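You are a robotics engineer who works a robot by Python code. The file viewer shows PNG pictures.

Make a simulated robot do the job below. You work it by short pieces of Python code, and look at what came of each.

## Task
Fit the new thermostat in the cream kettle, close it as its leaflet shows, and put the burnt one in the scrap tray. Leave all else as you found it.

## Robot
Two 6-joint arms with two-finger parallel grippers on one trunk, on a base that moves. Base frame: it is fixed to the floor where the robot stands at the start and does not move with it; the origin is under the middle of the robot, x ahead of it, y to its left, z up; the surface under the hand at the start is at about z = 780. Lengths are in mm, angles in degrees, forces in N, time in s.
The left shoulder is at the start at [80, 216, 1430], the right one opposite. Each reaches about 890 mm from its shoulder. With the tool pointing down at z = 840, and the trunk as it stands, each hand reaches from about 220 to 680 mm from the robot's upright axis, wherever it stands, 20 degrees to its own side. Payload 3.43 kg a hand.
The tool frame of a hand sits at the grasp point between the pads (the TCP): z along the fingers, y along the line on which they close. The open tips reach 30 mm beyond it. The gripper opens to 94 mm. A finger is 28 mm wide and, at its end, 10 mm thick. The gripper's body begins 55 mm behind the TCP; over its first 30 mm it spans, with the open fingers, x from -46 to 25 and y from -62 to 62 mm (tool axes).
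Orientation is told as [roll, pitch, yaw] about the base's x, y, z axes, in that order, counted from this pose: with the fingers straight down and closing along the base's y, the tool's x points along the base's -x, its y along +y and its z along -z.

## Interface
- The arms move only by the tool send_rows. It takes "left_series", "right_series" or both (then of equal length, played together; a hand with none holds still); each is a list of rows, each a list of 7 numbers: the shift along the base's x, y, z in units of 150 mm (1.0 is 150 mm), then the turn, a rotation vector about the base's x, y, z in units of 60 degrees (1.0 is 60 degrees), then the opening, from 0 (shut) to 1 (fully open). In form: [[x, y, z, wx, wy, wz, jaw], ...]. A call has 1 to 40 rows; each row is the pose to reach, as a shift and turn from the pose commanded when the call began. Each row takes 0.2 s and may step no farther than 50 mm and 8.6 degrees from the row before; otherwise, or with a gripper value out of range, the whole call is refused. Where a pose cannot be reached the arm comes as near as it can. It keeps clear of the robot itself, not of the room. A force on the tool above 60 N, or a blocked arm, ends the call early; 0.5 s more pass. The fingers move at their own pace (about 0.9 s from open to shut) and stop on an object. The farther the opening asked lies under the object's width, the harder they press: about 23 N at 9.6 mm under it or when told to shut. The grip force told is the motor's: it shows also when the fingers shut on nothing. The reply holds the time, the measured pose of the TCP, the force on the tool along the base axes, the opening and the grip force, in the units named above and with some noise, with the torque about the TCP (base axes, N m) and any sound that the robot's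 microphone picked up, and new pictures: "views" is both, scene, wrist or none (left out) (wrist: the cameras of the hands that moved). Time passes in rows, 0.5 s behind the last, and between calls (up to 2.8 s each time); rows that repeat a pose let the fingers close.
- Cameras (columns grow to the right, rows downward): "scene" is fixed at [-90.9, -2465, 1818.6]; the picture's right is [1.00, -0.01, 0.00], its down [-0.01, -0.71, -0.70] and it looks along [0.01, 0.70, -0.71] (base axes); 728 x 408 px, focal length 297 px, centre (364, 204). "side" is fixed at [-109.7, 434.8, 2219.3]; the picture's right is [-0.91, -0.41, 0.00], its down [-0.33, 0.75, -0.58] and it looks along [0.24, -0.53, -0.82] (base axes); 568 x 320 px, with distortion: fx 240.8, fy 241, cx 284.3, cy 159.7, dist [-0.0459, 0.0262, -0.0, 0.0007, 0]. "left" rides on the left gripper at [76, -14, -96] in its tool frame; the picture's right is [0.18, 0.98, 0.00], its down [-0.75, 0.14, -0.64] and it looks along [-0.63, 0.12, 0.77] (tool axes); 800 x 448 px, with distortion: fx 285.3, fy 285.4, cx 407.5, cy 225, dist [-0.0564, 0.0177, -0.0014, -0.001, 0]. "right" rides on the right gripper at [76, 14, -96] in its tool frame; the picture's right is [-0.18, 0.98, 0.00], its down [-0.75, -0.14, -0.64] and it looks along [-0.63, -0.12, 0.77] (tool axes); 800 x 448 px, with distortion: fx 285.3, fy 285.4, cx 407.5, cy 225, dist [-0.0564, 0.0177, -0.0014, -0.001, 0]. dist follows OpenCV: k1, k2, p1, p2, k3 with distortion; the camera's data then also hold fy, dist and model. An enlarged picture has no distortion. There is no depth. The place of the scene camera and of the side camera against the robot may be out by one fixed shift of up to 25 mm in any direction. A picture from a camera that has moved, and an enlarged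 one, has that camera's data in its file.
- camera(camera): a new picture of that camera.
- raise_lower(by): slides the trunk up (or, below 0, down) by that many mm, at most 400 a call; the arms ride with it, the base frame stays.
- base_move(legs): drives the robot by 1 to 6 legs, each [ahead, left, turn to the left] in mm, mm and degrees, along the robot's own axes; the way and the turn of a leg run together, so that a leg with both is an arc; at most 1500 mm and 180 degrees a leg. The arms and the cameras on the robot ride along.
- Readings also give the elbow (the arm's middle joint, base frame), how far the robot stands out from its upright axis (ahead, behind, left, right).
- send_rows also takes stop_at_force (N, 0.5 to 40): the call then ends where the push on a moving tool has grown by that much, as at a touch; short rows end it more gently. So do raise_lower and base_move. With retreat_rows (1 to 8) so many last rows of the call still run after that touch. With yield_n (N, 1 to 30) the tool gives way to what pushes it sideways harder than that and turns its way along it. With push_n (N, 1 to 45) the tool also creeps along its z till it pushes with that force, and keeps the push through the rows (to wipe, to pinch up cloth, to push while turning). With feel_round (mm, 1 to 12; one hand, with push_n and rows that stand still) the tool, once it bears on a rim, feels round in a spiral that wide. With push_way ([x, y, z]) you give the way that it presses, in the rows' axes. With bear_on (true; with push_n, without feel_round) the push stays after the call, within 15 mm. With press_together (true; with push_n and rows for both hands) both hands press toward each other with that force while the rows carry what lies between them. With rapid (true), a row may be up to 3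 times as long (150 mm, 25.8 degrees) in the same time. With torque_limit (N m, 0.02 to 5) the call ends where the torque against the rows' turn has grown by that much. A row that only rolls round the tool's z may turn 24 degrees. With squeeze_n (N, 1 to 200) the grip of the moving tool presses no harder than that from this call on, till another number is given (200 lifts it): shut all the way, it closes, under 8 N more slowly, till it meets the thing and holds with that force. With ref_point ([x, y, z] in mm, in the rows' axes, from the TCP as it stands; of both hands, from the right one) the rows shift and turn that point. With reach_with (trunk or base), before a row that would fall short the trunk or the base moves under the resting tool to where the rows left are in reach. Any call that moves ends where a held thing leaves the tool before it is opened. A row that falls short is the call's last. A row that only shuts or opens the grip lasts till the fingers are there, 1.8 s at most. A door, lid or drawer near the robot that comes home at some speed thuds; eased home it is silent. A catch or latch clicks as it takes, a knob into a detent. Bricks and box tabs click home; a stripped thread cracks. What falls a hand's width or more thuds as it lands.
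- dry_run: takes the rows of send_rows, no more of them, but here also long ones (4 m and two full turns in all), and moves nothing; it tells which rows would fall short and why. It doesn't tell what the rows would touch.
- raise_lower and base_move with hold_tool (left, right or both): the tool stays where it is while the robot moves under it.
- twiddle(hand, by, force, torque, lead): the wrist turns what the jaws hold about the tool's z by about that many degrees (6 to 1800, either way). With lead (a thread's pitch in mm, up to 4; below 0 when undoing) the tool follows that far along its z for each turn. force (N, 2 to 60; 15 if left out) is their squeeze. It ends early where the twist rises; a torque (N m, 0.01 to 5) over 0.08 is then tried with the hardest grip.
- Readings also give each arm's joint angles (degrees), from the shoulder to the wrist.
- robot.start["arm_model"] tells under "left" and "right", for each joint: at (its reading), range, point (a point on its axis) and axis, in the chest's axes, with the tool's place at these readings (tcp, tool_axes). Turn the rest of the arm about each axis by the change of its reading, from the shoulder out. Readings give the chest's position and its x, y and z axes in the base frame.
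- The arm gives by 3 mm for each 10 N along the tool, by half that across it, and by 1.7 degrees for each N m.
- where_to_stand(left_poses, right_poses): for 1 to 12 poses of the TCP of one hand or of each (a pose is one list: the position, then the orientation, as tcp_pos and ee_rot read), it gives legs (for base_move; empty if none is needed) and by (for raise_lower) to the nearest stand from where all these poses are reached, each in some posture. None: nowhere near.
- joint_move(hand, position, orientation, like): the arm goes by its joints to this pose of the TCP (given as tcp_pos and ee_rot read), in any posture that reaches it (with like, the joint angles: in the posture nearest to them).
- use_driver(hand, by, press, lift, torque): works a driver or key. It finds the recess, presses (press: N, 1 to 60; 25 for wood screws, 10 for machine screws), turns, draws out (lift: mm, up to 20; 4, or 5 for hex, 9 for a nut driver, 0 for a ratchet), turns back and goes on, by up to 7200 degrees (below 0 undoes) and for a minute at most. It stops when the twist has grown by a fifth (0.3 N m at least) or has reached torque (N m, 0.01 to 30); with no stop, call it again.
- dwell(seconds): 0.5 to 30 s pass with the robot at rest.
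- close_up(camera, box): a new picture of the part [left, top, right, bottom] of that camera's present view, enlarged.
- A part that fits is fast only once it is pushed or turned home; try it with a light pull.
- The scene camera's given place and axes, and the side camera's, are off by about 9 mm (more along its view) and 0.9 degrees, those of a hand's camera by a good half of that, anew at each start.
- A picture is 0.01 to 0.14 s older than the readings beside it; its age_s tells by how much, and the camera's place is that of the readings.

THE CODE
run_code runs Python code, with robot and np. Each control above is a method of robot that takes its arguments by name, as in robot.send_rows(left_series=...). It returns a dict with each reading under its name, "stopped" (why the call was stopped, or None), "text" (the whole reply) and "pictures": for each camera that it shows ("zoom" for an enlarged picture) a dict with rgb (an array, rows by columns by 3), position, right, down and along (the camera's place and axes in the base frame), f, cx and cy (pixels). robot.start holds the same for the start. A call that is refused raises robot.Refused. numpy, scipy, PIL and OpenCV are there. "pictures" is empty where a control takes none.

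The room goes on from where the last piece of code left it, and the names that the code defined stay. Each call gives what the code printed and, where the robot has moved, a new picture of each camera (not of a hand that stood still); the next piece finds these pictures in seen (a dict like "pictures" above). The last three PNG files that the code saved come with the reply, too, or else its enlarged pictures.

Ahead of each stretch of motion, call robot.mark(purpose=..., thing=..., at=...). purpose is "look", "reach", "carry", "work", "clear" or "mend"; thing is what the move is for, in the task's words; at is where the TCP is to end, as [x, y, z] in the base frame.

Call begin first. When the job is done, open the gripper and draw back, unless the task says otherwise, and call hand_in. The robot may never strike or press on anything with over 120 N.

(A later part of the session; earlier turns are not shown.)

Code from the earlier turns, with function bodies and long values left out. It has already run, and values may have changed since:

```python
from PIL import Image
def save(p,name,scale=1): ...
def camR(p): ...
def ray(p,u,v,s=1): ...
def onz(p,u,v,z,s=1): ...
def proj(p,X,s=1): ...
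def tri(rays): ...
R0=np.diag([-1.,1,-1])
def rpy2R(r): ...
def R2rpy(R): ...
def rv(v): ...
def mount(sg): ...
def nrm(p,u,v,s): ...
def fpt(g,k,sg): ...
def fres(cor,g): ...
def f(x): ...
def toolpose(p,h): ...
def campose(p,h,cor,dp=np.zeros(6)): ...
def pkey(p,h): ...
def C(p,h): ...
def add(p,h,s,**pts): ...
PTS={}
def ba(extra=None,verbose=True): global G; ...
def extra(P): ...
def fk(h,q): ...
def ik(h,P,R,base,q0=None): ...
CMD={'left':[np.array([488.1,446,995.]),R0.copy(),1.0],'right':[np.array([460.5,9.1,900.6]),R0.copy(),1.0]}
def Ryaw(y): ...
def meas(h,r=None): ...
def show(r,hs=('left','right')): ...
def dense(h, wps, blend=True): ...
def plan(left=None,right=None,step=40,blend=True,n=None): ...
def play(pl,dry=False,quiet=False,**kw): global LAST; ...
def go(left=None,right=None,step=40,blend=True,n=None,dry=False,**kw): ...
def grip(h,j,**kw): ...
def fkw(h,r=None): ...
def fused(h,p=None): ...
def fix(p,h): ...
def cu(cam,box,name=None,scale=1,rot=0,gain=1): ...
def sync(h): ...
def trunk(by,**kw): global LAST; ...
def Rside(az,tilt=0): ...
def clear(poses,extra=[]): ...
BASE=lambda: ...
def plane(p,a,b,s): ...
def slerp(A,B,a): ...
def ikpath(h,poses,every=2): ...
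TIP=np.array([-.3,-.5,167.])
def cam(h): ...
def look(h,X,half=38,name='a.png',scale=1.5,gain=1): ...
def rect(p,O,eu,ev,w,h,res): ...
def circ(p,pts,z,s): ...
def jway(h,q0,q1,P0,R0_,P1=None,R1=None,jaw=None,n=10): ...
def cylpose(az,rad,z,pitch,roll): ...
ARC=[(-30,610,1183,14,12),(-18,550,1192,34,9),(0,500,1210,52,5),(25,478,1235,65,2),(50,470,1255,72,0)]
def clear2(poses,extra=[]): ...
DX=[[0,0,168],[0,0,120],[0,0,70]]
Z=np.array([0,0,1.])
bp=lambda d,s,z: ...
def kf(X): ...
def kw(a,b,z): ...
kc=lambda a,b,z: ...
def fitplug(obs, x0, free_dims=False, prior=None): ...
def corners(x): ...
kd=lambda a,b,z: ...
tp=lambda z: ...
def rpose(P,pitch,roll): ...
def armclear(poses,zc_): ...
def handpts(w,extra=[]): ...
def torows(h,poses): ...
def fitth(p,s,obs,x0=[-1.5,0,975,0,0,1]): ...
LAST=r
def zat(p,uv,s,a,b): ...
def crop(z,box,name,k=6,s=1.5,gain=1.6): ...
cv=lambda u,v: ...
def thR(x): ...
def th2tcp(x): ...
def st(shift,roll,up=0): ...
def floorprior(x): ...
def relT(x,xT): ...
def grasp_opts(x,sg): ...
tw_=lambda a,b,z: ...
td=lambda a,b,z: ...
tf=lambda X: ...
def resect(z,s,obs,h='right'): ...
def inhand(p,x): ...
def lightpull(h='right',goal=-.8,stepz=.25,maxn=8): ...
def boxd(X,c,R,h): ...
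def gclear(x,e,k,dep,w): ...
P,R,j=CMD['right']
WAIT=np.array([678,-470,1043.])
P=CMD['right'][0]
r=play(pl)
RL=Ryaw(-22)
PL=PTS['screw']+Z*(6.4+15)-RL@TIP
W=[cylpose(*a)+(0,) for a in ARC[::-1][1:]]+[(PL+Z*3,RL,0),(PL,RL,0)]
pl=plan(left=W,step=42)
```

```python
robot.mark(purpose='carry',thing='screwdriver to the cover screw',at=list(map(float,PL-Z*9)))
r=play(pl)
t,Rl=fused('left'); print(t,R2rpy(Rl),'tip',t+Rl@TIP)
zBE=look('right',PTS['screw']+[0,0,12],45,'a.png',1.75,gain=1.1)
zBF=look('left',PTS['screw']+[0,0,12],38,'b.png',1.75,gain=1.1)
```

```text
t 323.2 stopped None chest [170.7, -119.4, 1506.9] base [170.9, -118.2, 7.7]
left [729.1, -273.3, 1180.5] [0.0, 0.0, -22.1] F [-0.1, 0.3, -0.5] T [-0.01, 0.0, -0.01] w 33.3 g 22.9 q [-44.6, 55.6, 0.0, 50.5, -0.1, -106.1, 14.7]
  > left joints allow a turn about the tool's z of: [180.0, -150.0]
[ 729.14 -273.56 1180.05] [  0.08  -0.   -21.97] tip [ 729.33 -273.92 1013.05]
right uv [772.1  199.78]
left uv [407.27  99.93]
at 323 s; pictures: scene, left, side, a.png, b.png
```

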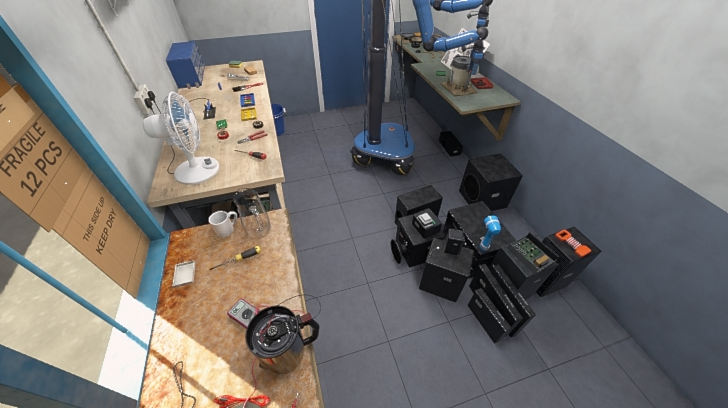

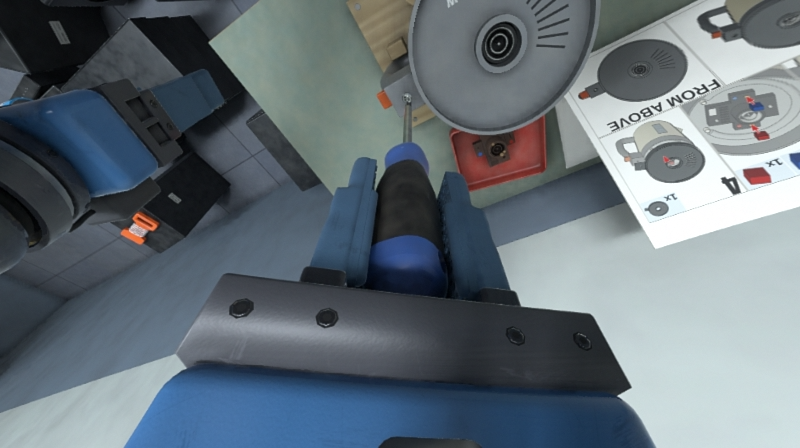

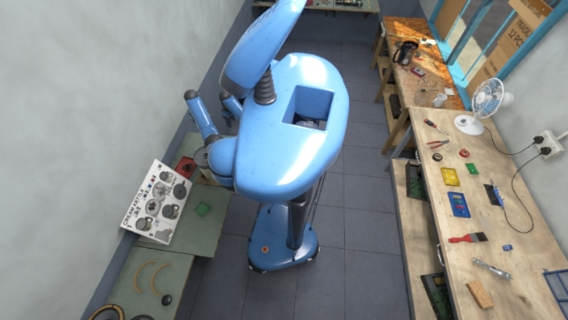

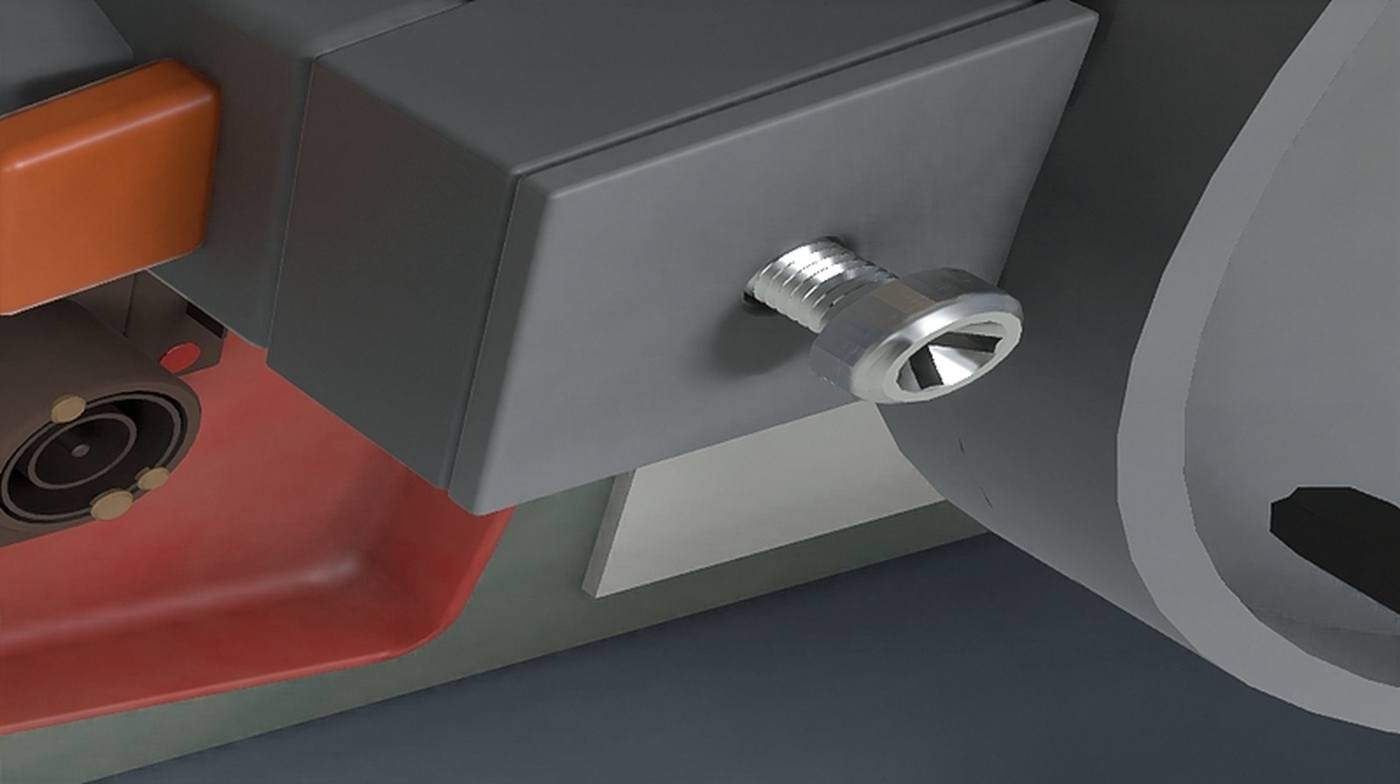

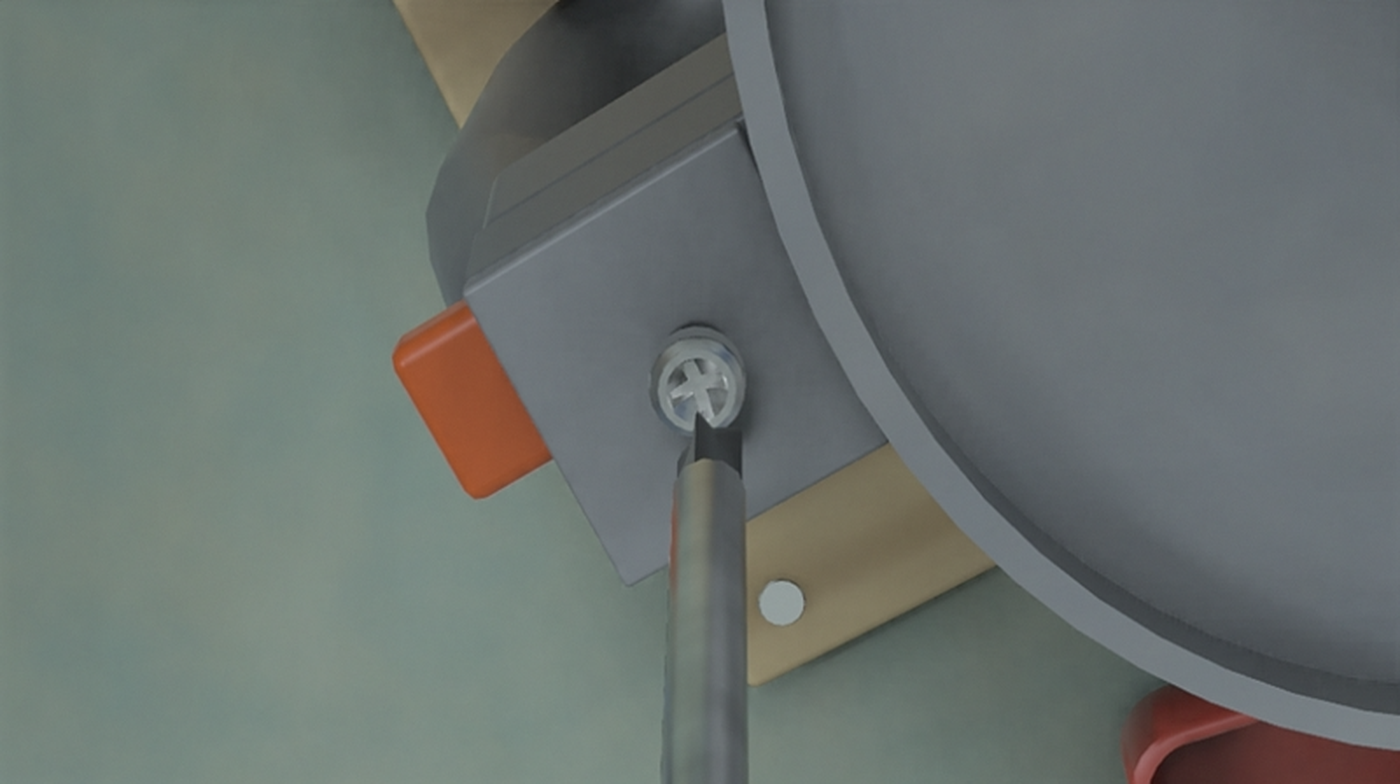

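```python
pE=C(zBE,'right'); pF=C(zBF,'left')
S,e1=tri([ray(pE,952,352,1.75),ray(pF,698,387,1.75)])
Tp,e2=tri([ray(pE,1278,511,1.75),ray(pF,708,428,1.75)])
Hl,e3=tri([ray(pE,797,275,1.75),ray(pF,696,346,1.75)])
c1,e4=tri([ray(pE,555,196,1.75),ray(pF,465,294,1.75)])
c2,e5=tri([ray(pE,480,515,1.75),ray(pF,626,586,1.75)])
print(S,e1,Tp,e2,Hl,e3,c1,e4,c2,e5); print('tip-screw',Tp-S,'tip in tool',Rl.T@(Tp-t))
```

```text
[ 727.92 -273.32  995.69] [0.05, 0.05] [ 726.82 -272.31 1014.23] [0.63, 0.63] [ 727.66 -273.59  985.22] [0.6, 0.6] [ 718.2  -293.97  985.1 ] [0.02, 0.02] [ 748.04 -284.88  985.35] [0.0, 0.0]
tip-screw [-1.1   1.02 18.54] tip in tool [  2.63   0.06 165.82]
at 323 s; pictures: none, as the robot has not moved
```

```python
from PIL import ImageDraw
def overlay(z,p,name,gain=1.8,S=S):
    a=np.asarray(z['rgb']).astype(float); im=Image.fromarray((255*(a/255)**(1/gain)).astype(np.uint8)).resize((1400,784),Image.LANCZOS); d=ImageDraw.Draw(im)
    for h in range(-10,60,5):
        u,v=proj(p,S+Z*h,1.75); d.ellipse([u-3,v-3,u+3,v+3],fill=(0,255,0)); d.text((u+5,v-12),str(h),fill=(255,255,0))
    im.save(name)
zBG=cu('right',[725,180,800,256]); overlay(zBG,C(zBG,'right'),'a.png'); overlay(zBF,pF,'b.png',1.3)
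```

```text
at 323 s; pictures: a.png, b.png
```

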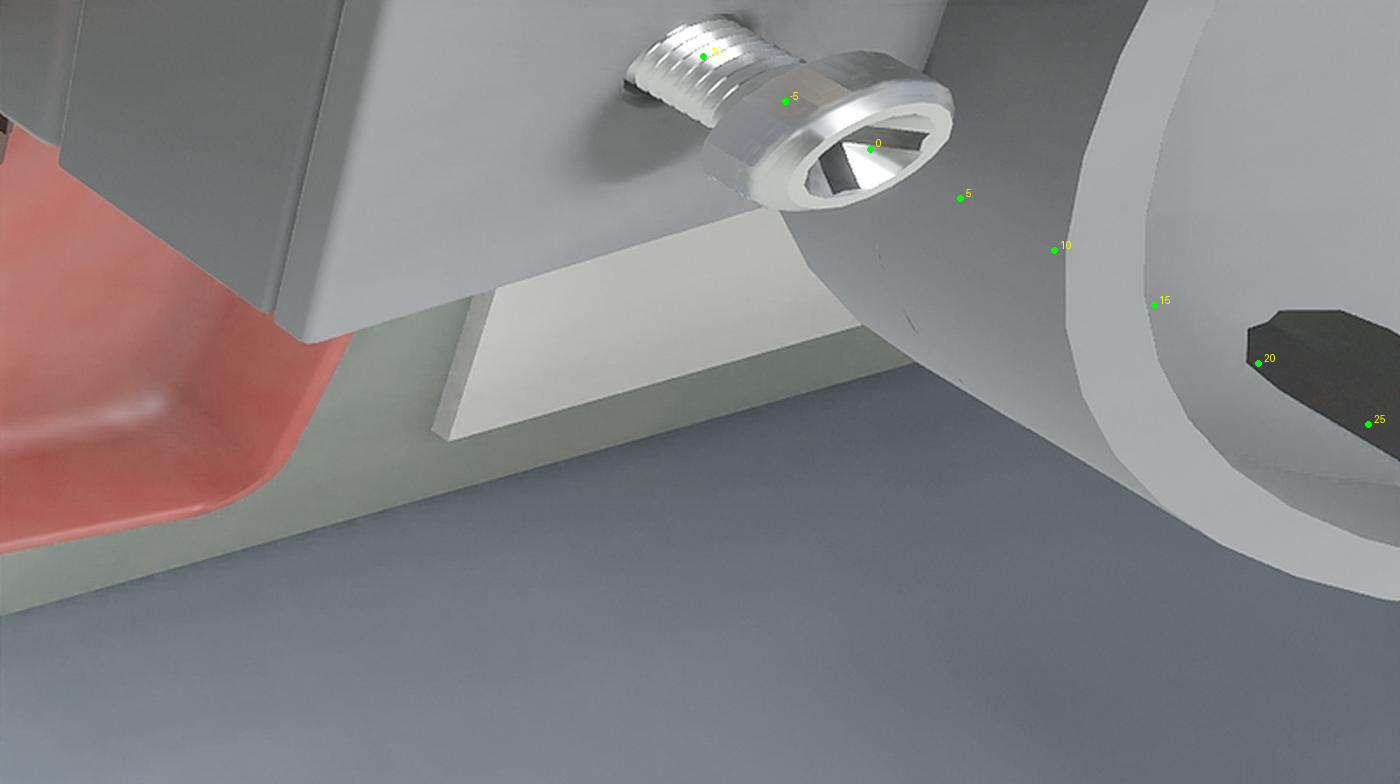

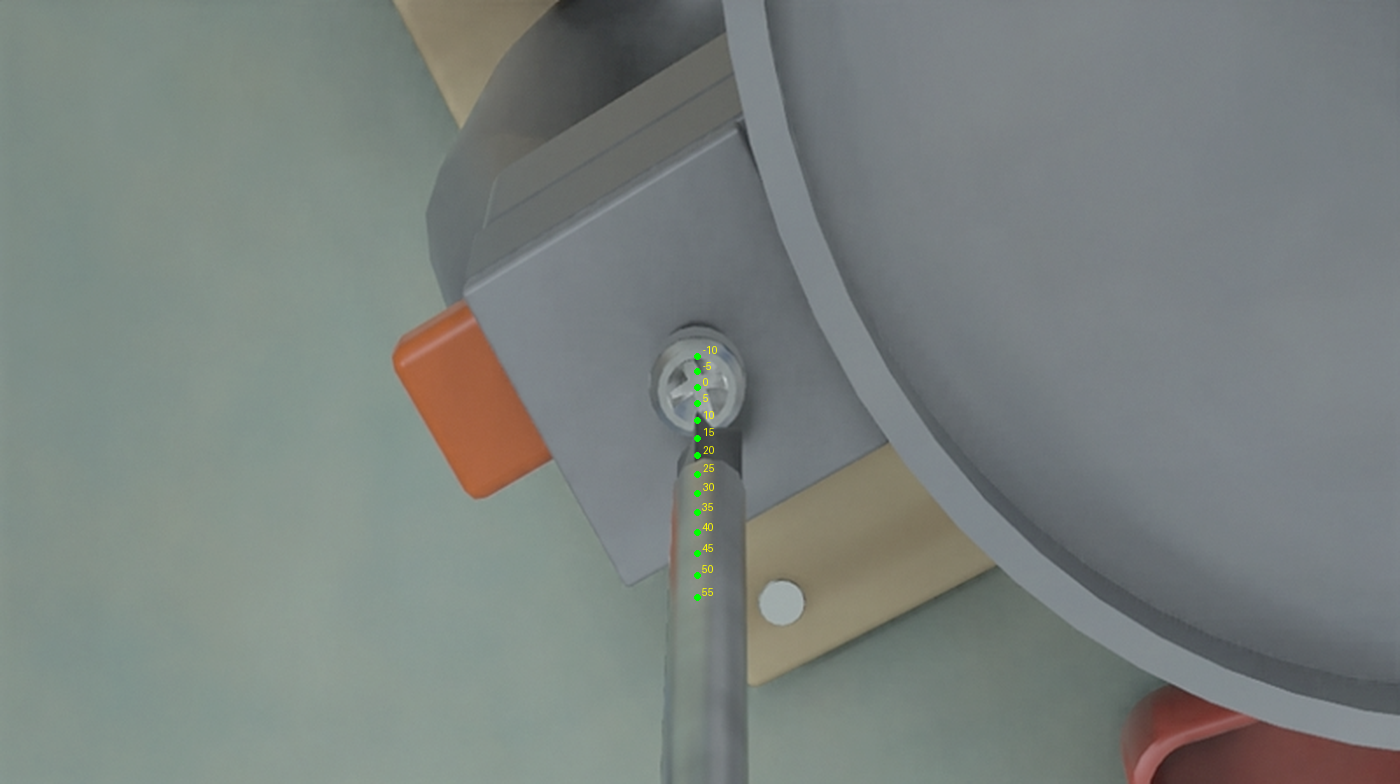

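```python
P,R,j=CMD['left']
r=go(left=[(P+[1.0,-1.25,-12.5],R,0)],n=4)
t,Rl=fused('left'); print(t,R2rpy(Rl))
zBE=look('right',PTS['screw']+[0,0,12],45); zBF=look('left',PTS['screw']+[0,0,12],38)
overlay(zBE,C(zBE,'right'),'a.png',1.5); overlay(zBF,C(zBF,'left'),'b.png',1.3)
```

```text
t 324.2 stopped None chest [170.4, -119.4, 1506.9] base [171.0, -118.2, 7.7]
left [730.7, -275.0, 1165.7] [0.0, -0.1, -22.1] F [-0.8, -0.2, -0.1] T [0.02, -0.02, 0.0] w 33.3 g 23.1 q [-44.6, 55.6, 0.0, 48.1, 0.0, -103.6, 14.7]
  > left joints allow a turn about the tool's z of: [180.0, -150.0]
[ 730.95 -275.53 1166.25] [  0.01  -0.09 -22.  ]
right uv [771.71 199.84]
left uv [409.3  101.84]
at 324 s; pictures: scene, left, side, a.png, b.png
```

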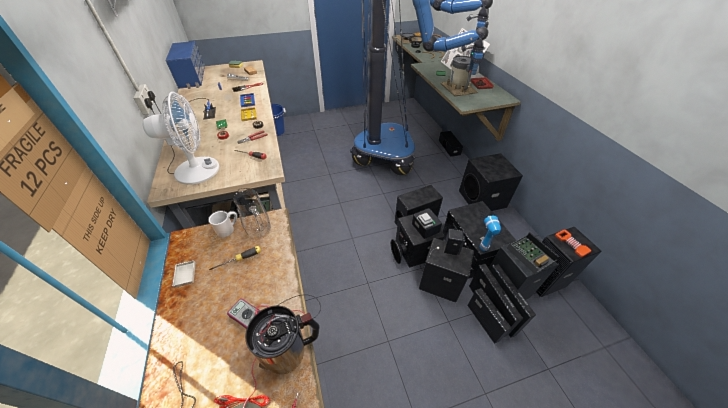

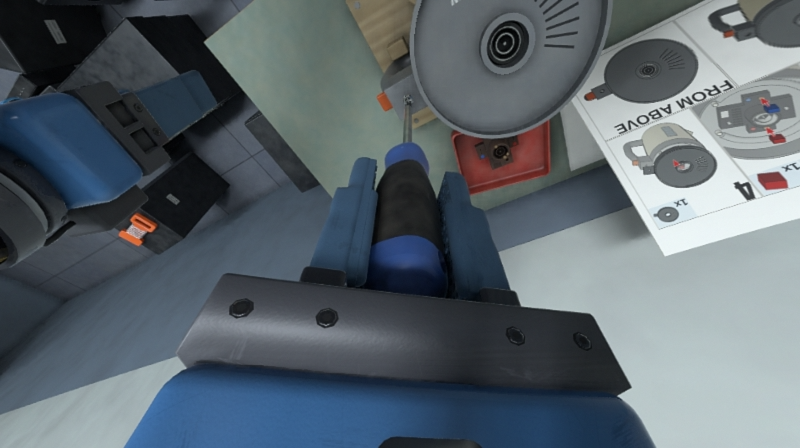

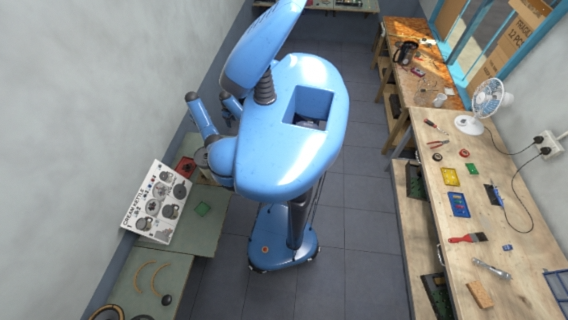

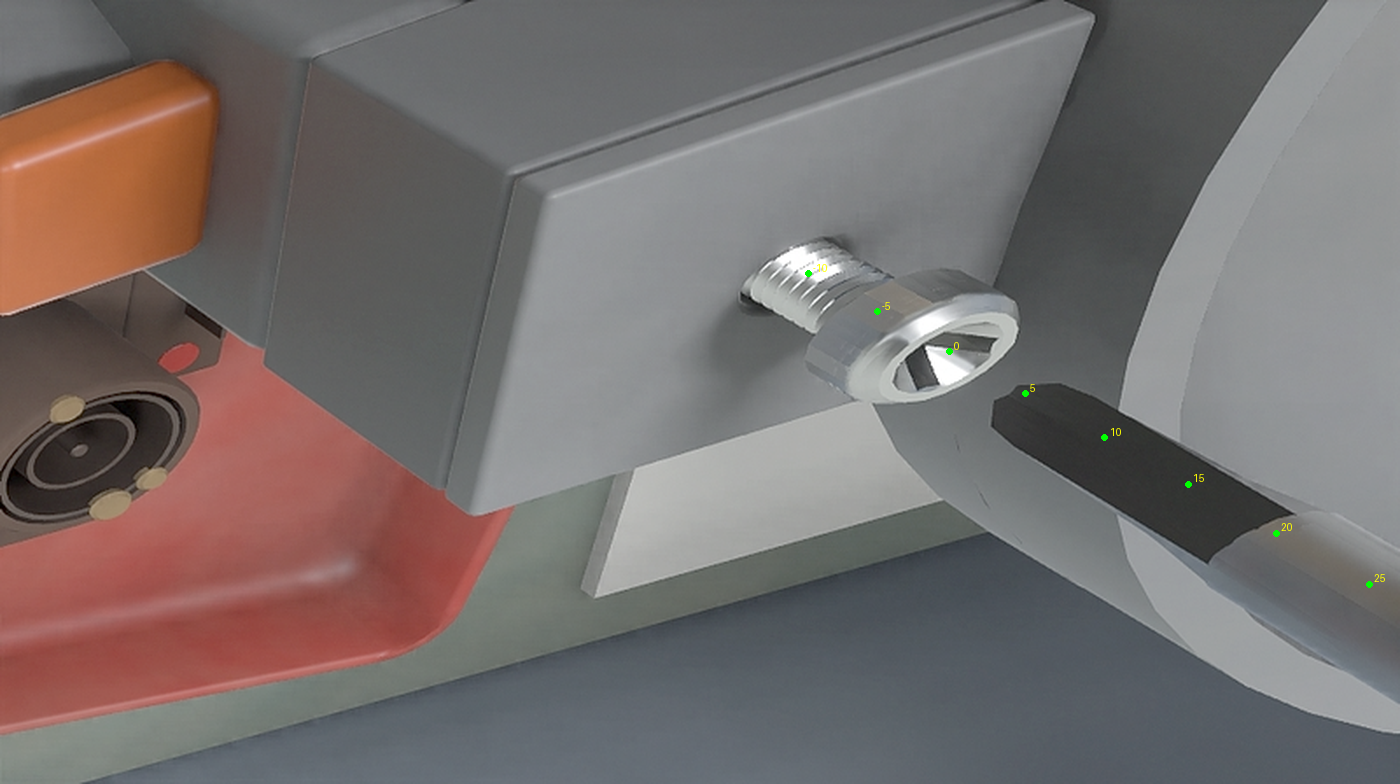

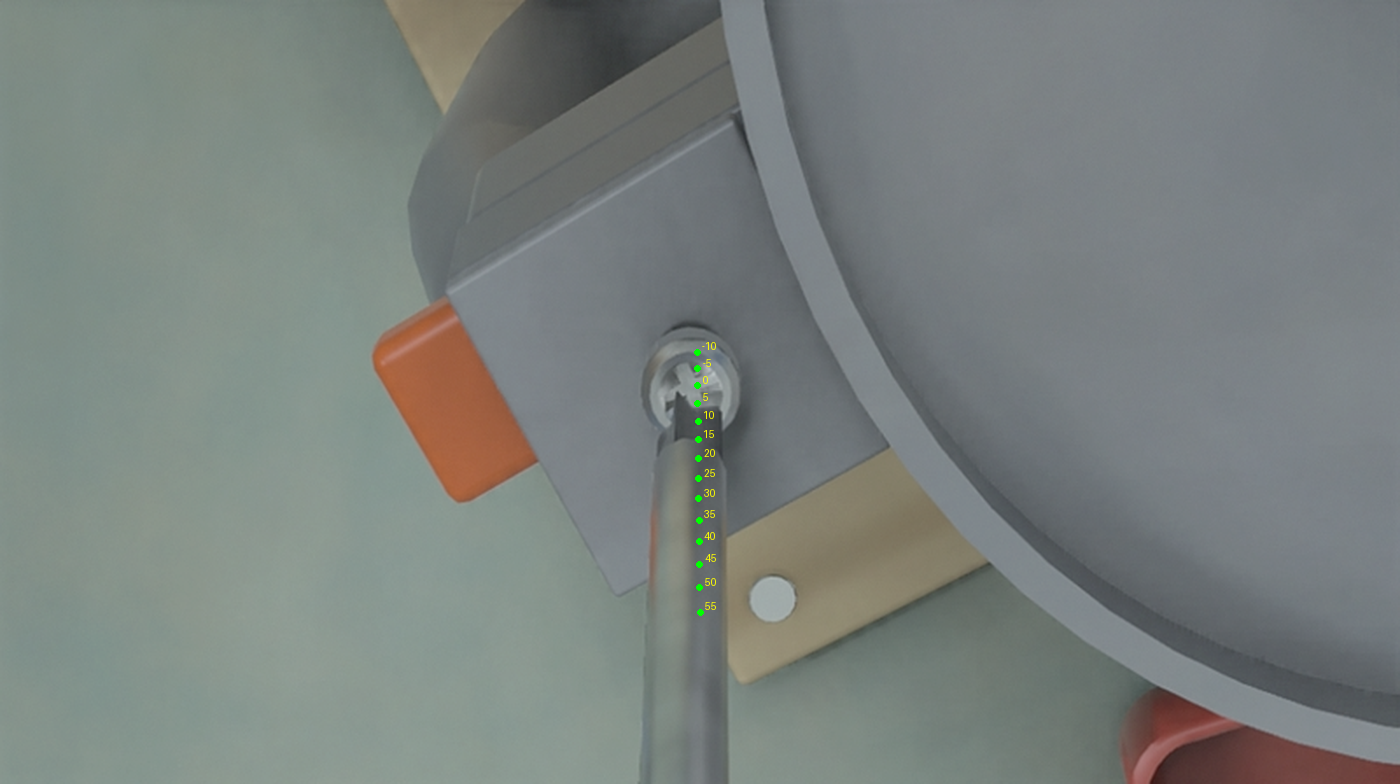

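```python
robot.mark(purpose='work',thing='tighten the cover screw',at=[730,-275,1152])
r=robot.use_driver(hand='left',by=2000,press=10,lift=4,torque=0.8); LAST=r; show(r,['left'])
t,Rl=fused('left'); print(t,R2rpy(Rl))
zBE=look('right',PTS['screw']+[0,0,12],45); zBF=look('left',PTS['screw']+[0,0,12],38)
overlay(zBE,C(zBE,'right'),'a.png',1.5); overlay(zBF,C(zBF,'left'),'b.png',1.3)
```

```text
t 362.3 stopped the bit has found no recess chest [169.3, -118.5, 1505.5] base [171.0, -118.2, 7.7]
left [730.8, -272.3, 1160.3] [-0.8, -0.7, 39.6] F [0.4, 1.3, 4.0] T [0.04, 0.05, 0.04] w 33.3 g 22.2 q [-44.7, 54.4, 0.0, 49.5, -0.5, -102.9, 76.2]
  > left_mean force: [-0.31, 0.36, 4.54]
  > right_mean force: [-0.29, -0.12, -0.11]
  > turned: 0.0
  > stopped: the bit has found no recess
[ 730.04 -273.66 1160.23] [-0.82 -0.73 39.6 ]
right uv [770.46 201.18]
left uv [412.5  105.66]
at 362 s; pictures: scene, left, side, a.png, b.png
```

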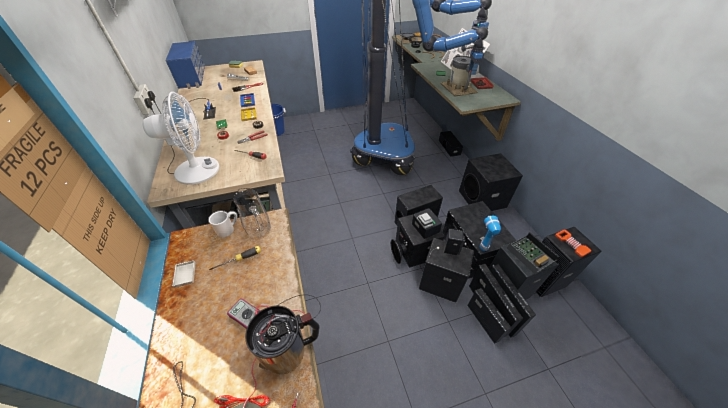

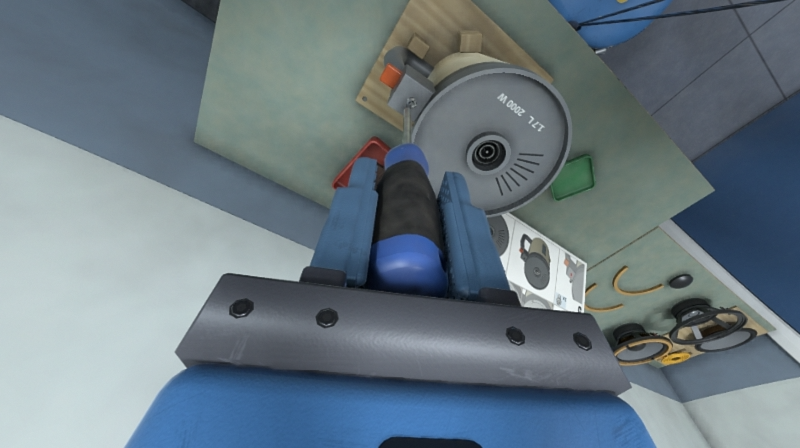

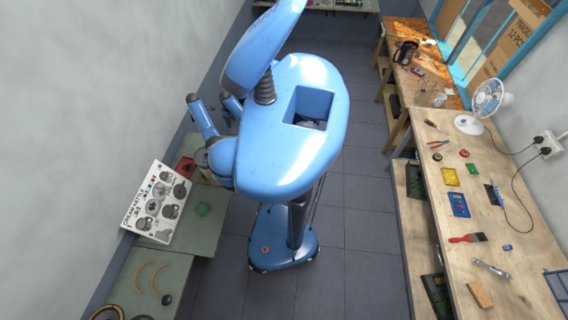

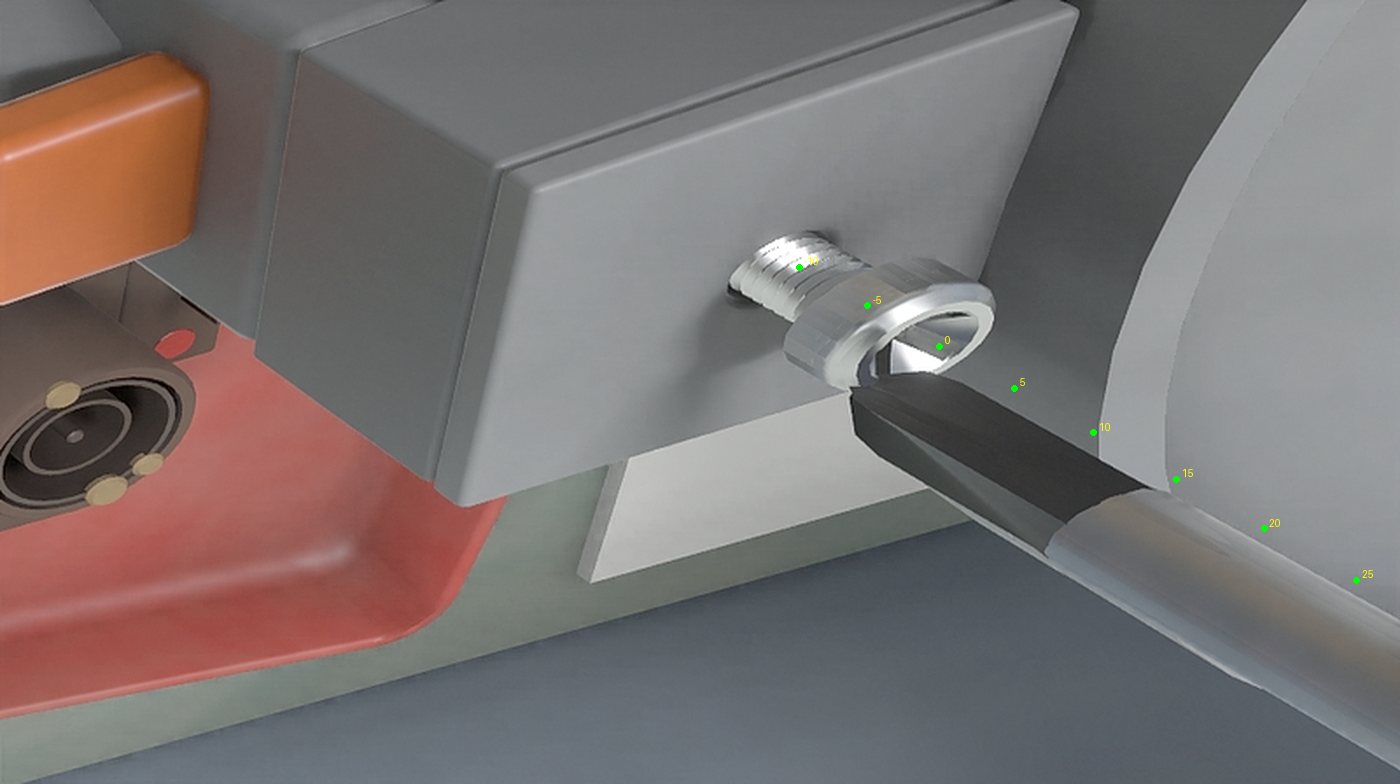

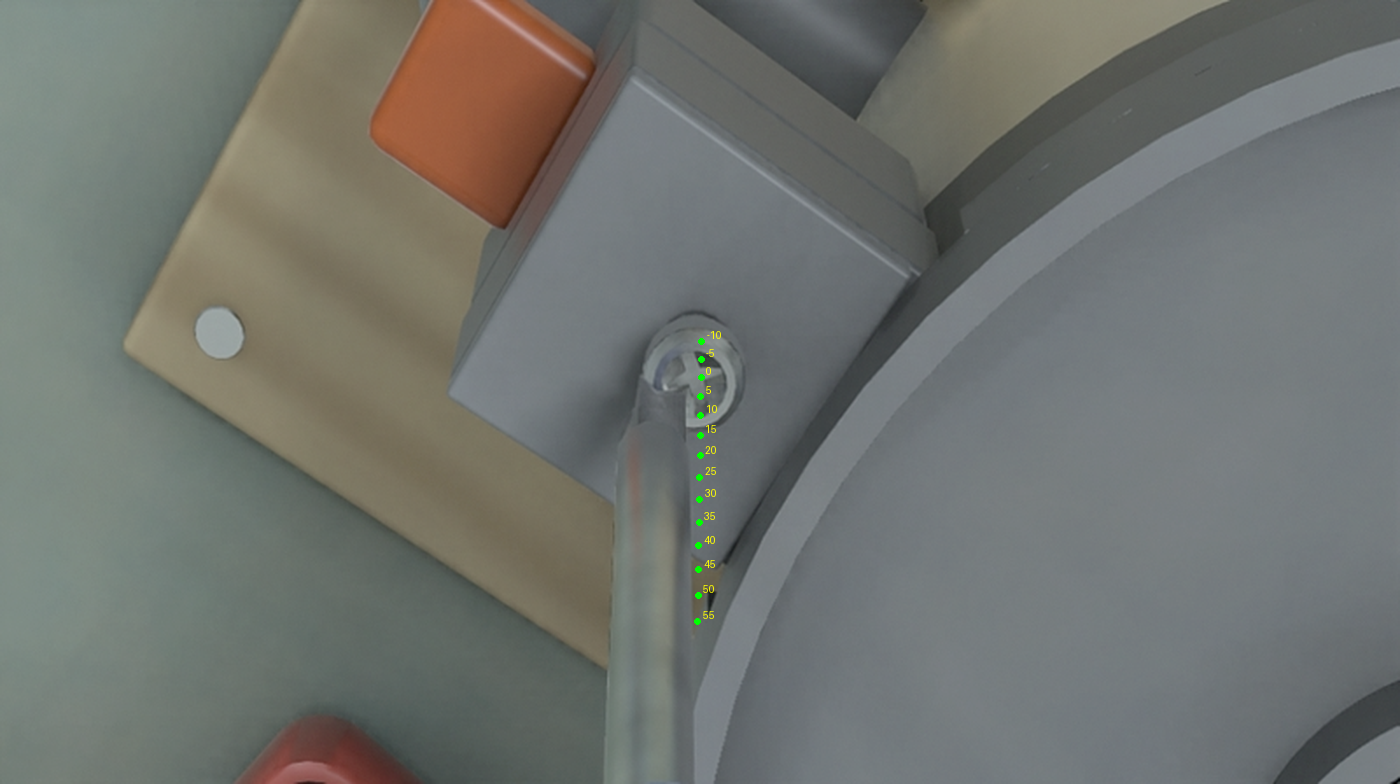

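```python
print(r['text'])
pE=C(zBE,'right'); pF=C(zBF,'left')
S2,e1=tri([ray(pE,921,344,1.75),ray(pF,695,385,1.75)])
Tp,e2=tri([ray(pE,866,404,1.75),ray(pF,655,402,1.75)])
Ed,e3=tri([ray(pE,1110,532,1.75),ray(pF,652,457,1.75)])
c1,e4=tri([ray(pE,536,190,1.75),ray(pF,631,76,1.75)])
c2,e5=tri([ray(pE,464,507,1.75),ray(pF,448,397,1.75)])
print(S2,e1,Tp,e2,Ed,e3,c1,e4,c2,e5); print('tip-screw',Tp-S2,'tip in tool',Rl.T@(Tp-t),Rl.T@(Ed-t))
Image.fromarray(np.asarray(zBF['rgb'])).crop((330,160,450,280)).resize((840,840),Image.BICUBIC).save('a.png')
z=cu('left',[330,90,490,300],'b.png',1.75,gain=1.3)
```

```text
time: 362.3
left_tcp_pos: [730.8, -272.3, 1160.3]
left_ee_rot: [-0.8, -0.7, 39.6]
left_contact_force: [0.4, 1.3, 4.0]
left_mean force: [-0.31, 0.36, 4.54]
left_torque: [0.04, 0.05, 0.04]
left_width: 33.3
left_grip_force: 22.2
left_joint angles: [-44.7, 54.4, 0.0, 49.5, -0.5, -102.9, 76.2]
left_elbow: [473.6, -81.9, 1322.9]
right_tcp_pos: [677.3, -471.0, 1043.4]
right_ee_rot: [0.2, -0.2, 0.1]
right_contact_force: [0.1, 0.5, 0.3]
right_mean force: [-0.29, -0.12, -0.11]
right_torque: [-0.03, 0.0, -0.02]
right_width: 57.1
right_grip_force: 0.1
right_joint angles: [28.7, 13.1, 0.0, 99.4, 0.3, -112.4, -20.8]
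right_elbow: [389.4, -360.6, 1164.3]
trunk travel left (down, up): [-837.0, 3.0]
robot x, y, heading: [171.0, -118.2, 7.7]
stands out: [585.0, 398.0, 379.0, 472.0]
chest position: [169.3, -118.5, 1505.5]
chest axes: [[0.9905, 0.1376, 0.0004], [-0.1376, 0.9905, -0.0001], [-0.0004, 0.0001, 1.0]]
turned: 0.0
stopped: the bit has found no recess
[ 728.93 -272.76  994.29] [0.13, 0.13] [ 732.76 -274.31  995.11] [0.29, 0.29] [ 732.14 -274.49 1010.62] [0.07, 0.07] [ 718.92 -293.61  984.24] [0.19, 0.19] [ 749.16 -284.03  984.26] [0.14, 0.14]
tip-screw [ 3.83 -1.55  0.82] tip in tool [  0.42   0.14 165.14] [  0.81   0.17 149.62]
at 362 s; pictures: a.png, b.png
```

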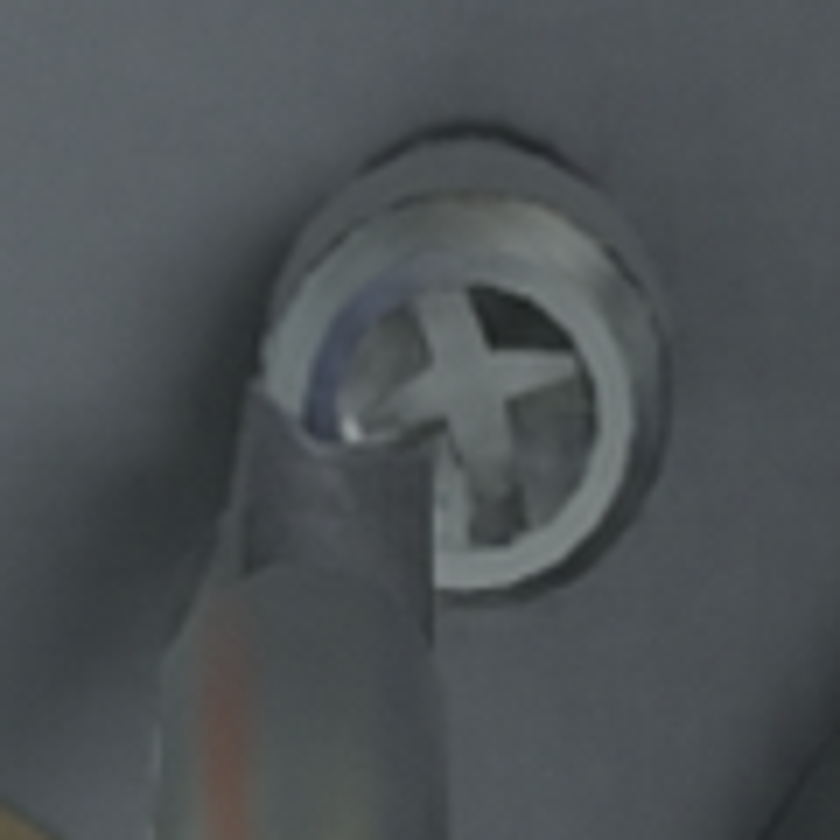

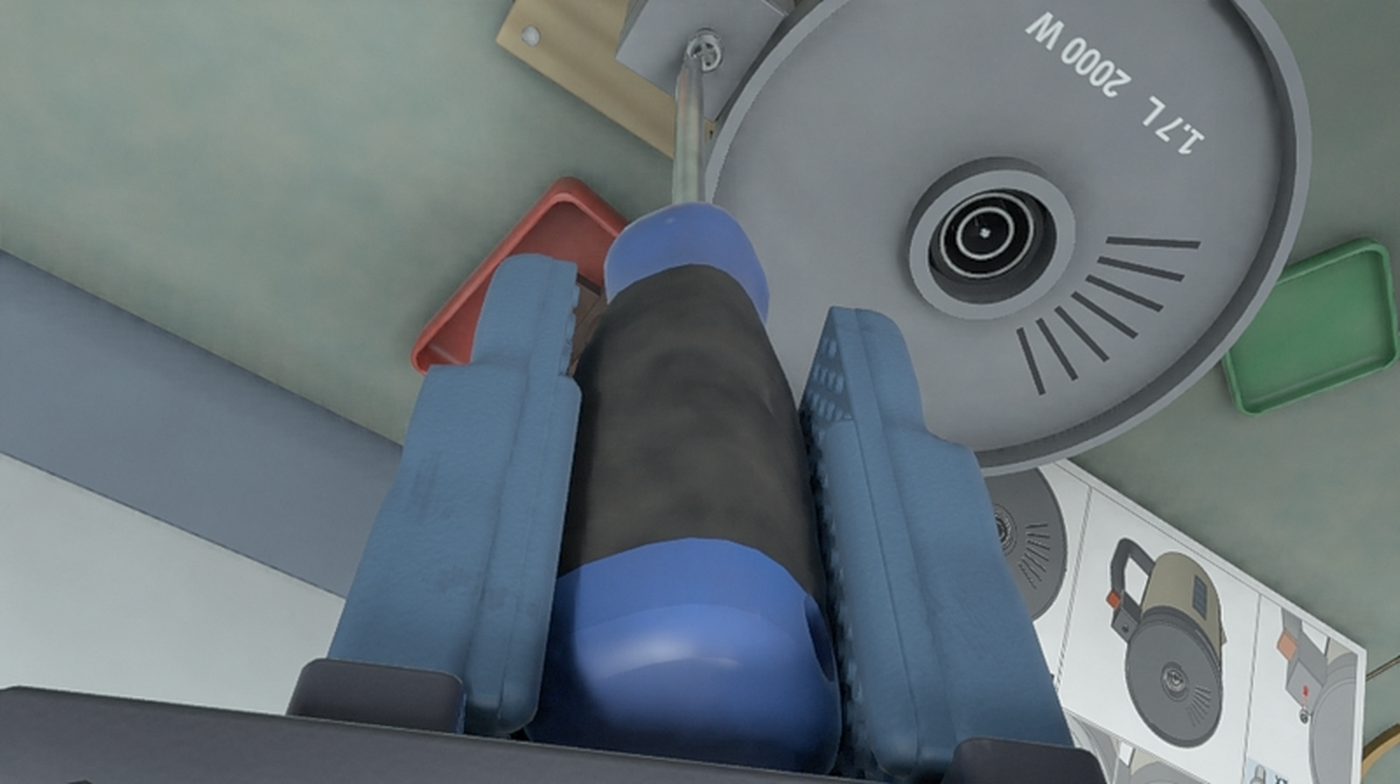

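```python
sync('left'); P,R,j=CMD['left']; CMD['left'][0]=P-Z*1.3
TIP=np.array([0.9,0.1,165.6])
tipnow=P+R@TIP; goal=tipnow+np.array([-3.83,1.55,4.7])
Rn=Ryaw(34)
Pn=goal-Rn@TIP
robot.mark(purpose='mend',thing='centre the screwdriver over the cover screw',at=list(map(float,Pn)))
r=go(left=[(P+Z*4.5,R,0),(Pn,Rn,0)],n=5)
t,Rl=fused('left'); print(t,R2rpy(Rl))
zBE=look('right',PTS['screw']+[0,0,12],45); zBF=look('left',PTS['screw']+[0,0,12],38)
overlay(zBE,C(zBE,'right'),'a.png',1.5,S2); overlay(zBF,C(zBF,'left'),'b.png',1.3,S2)
```

```text
sync left [ 730.04 -273.66 1160.23] [-0.82 -0.73 39.6 ] | meas [ 730.8 -272.3 1160.3] fk [ 729.99 -274.21 1160.61]
t 363.7 stopped None chest [170.8, -119.1, 1505.5] base [171.0, -118.2, 7.7]
left [728.0, -271.8, 1162.7] [-0.2, -0.1, 34.1] F [0.6, 0.5, -1.1] T [-0.01, 0.0, -0.02] w 33.3 g 23.3 q [-44.6, 54.3, 0.0, 50.3, 0.0, -104.3, 70.8]
  > left joints allow a turn about the tool's z of: [240.0, -100.0]
[ 728.13 -272.7  1163.03] [-0.24 -0.12 34.15]
right uv [773.37 199.9 ]
left uv [407.94 106.75]
at 364 s; pictures: scene, left, side, a.png, b.png
```

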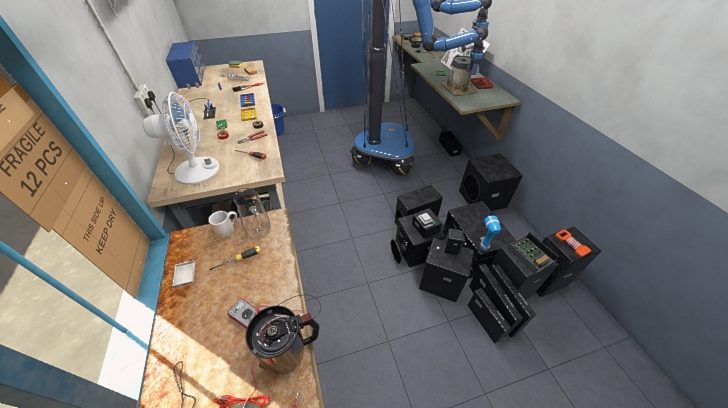

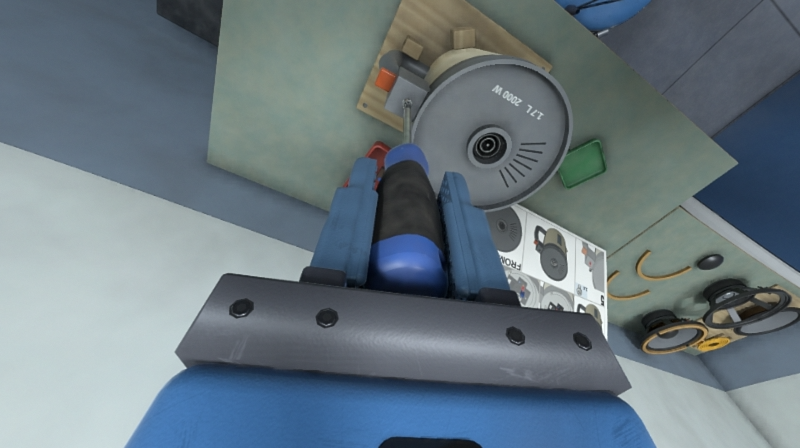

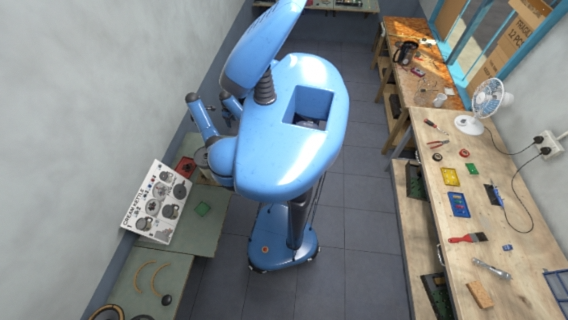

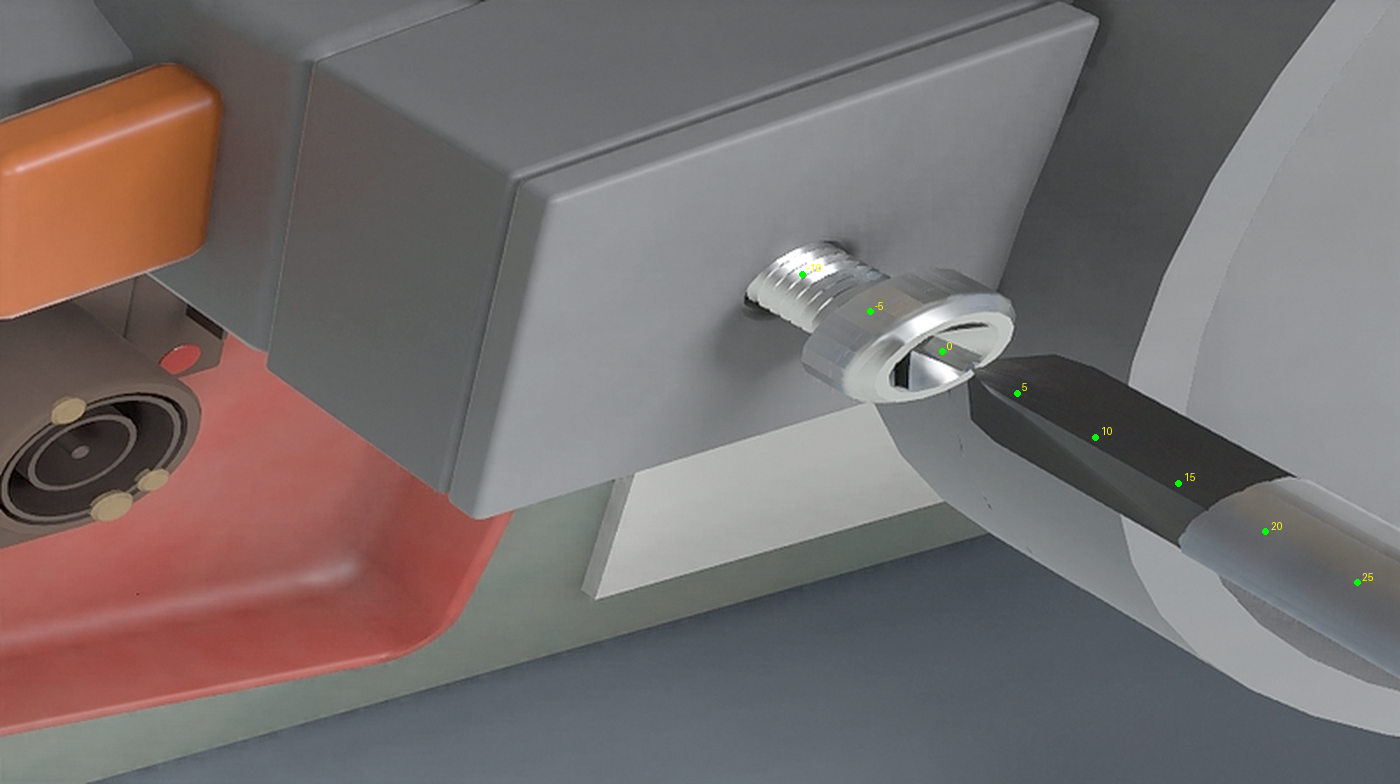

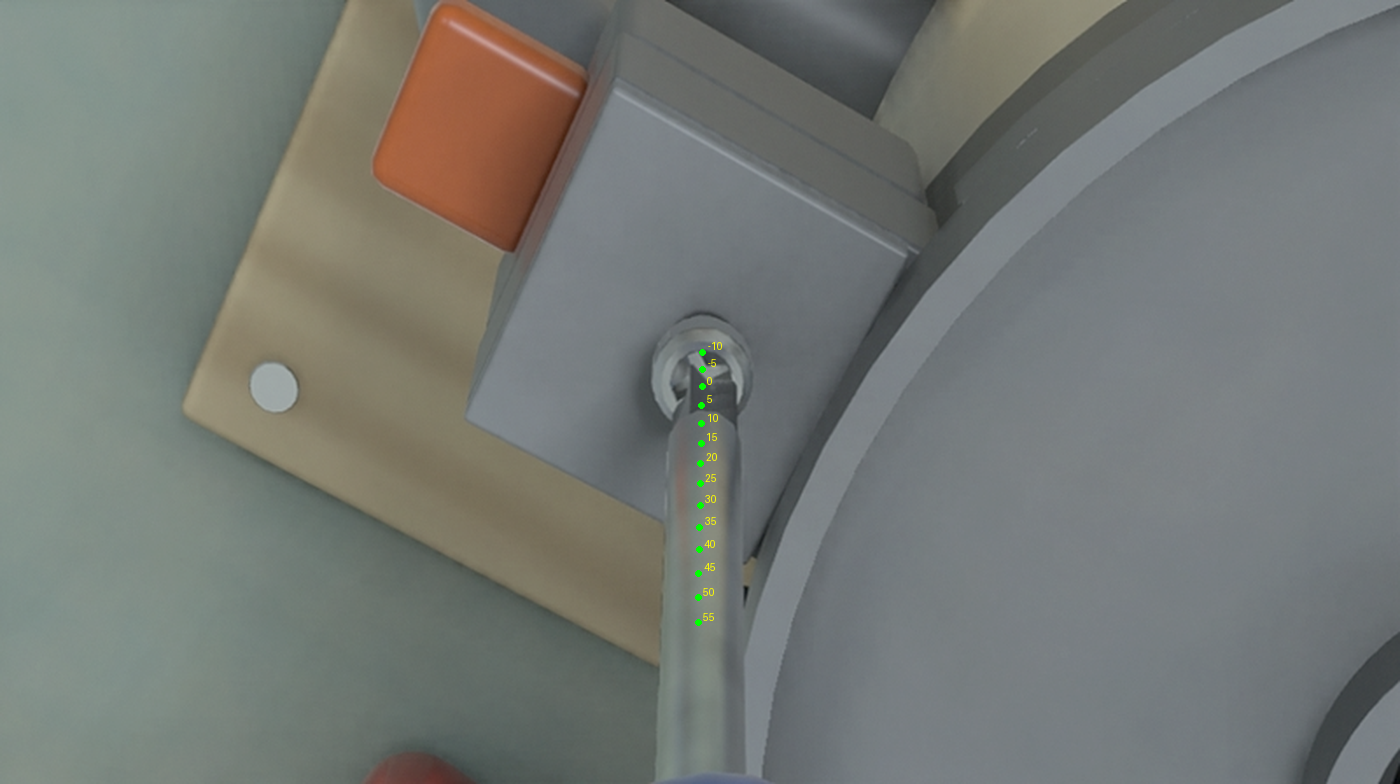

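```python
P,R,j=CMD['left']
robot.mark(purpose='work',thing='tighten the cover screw',at=[728,-273,1151])
r=play({'left':[(P-Z*a,R,0) for a in (1.5,3,4.5,6,7,8)]},stop_at_force=5)
t,Rl=fused('left'); print(t,R2rpy(Rl))
zBE=look('right',PTS['screw']+[0,0,12],45); zBF=look('left',PTS['screw']+[0,0,12],38)
overlay(zBE,C(zBE,'right'),'a.png',1.5,S2); overlay(zBF,C(zBF,'left'),'b.png',1.3,S2)
```

```text
(CMD reset to measured)
t 365.8 stopped stopped in row 6 (left hand): the force on the tool changed by as much as was asked; the commanded pose now lies on the row's line, as far along as the tool got chest [170.7, -118.9, 1505.4] base [171.0, -118.2, 7.7]
left [730.1, -273.1, 1156.8] [-0.2, 0.3, 34.1] F [0.5, 0.3, 1.9] T [-0.01, -0.04, 0.01] w 33.3 g 23.0 q [-44.4, 54.6, 0.0, 48.7, 0.2, -103.2, 70.7]
  > left joints allow a turn about the tool's z of: [240.0, -100.0]
  > stopped in row 6 (left hand): the force on the tool changed by as much as was asked; the commanded pose now lies on the row's line, as far along as the tool got
[ 729.58 -272.28 1157.4 ] [-0.15  0.2  34.16]
right uv [773.3  200.15]
left uv [408.27 108.23]
at 366 s; pictures: scene, left, side, a.png, b.png
```

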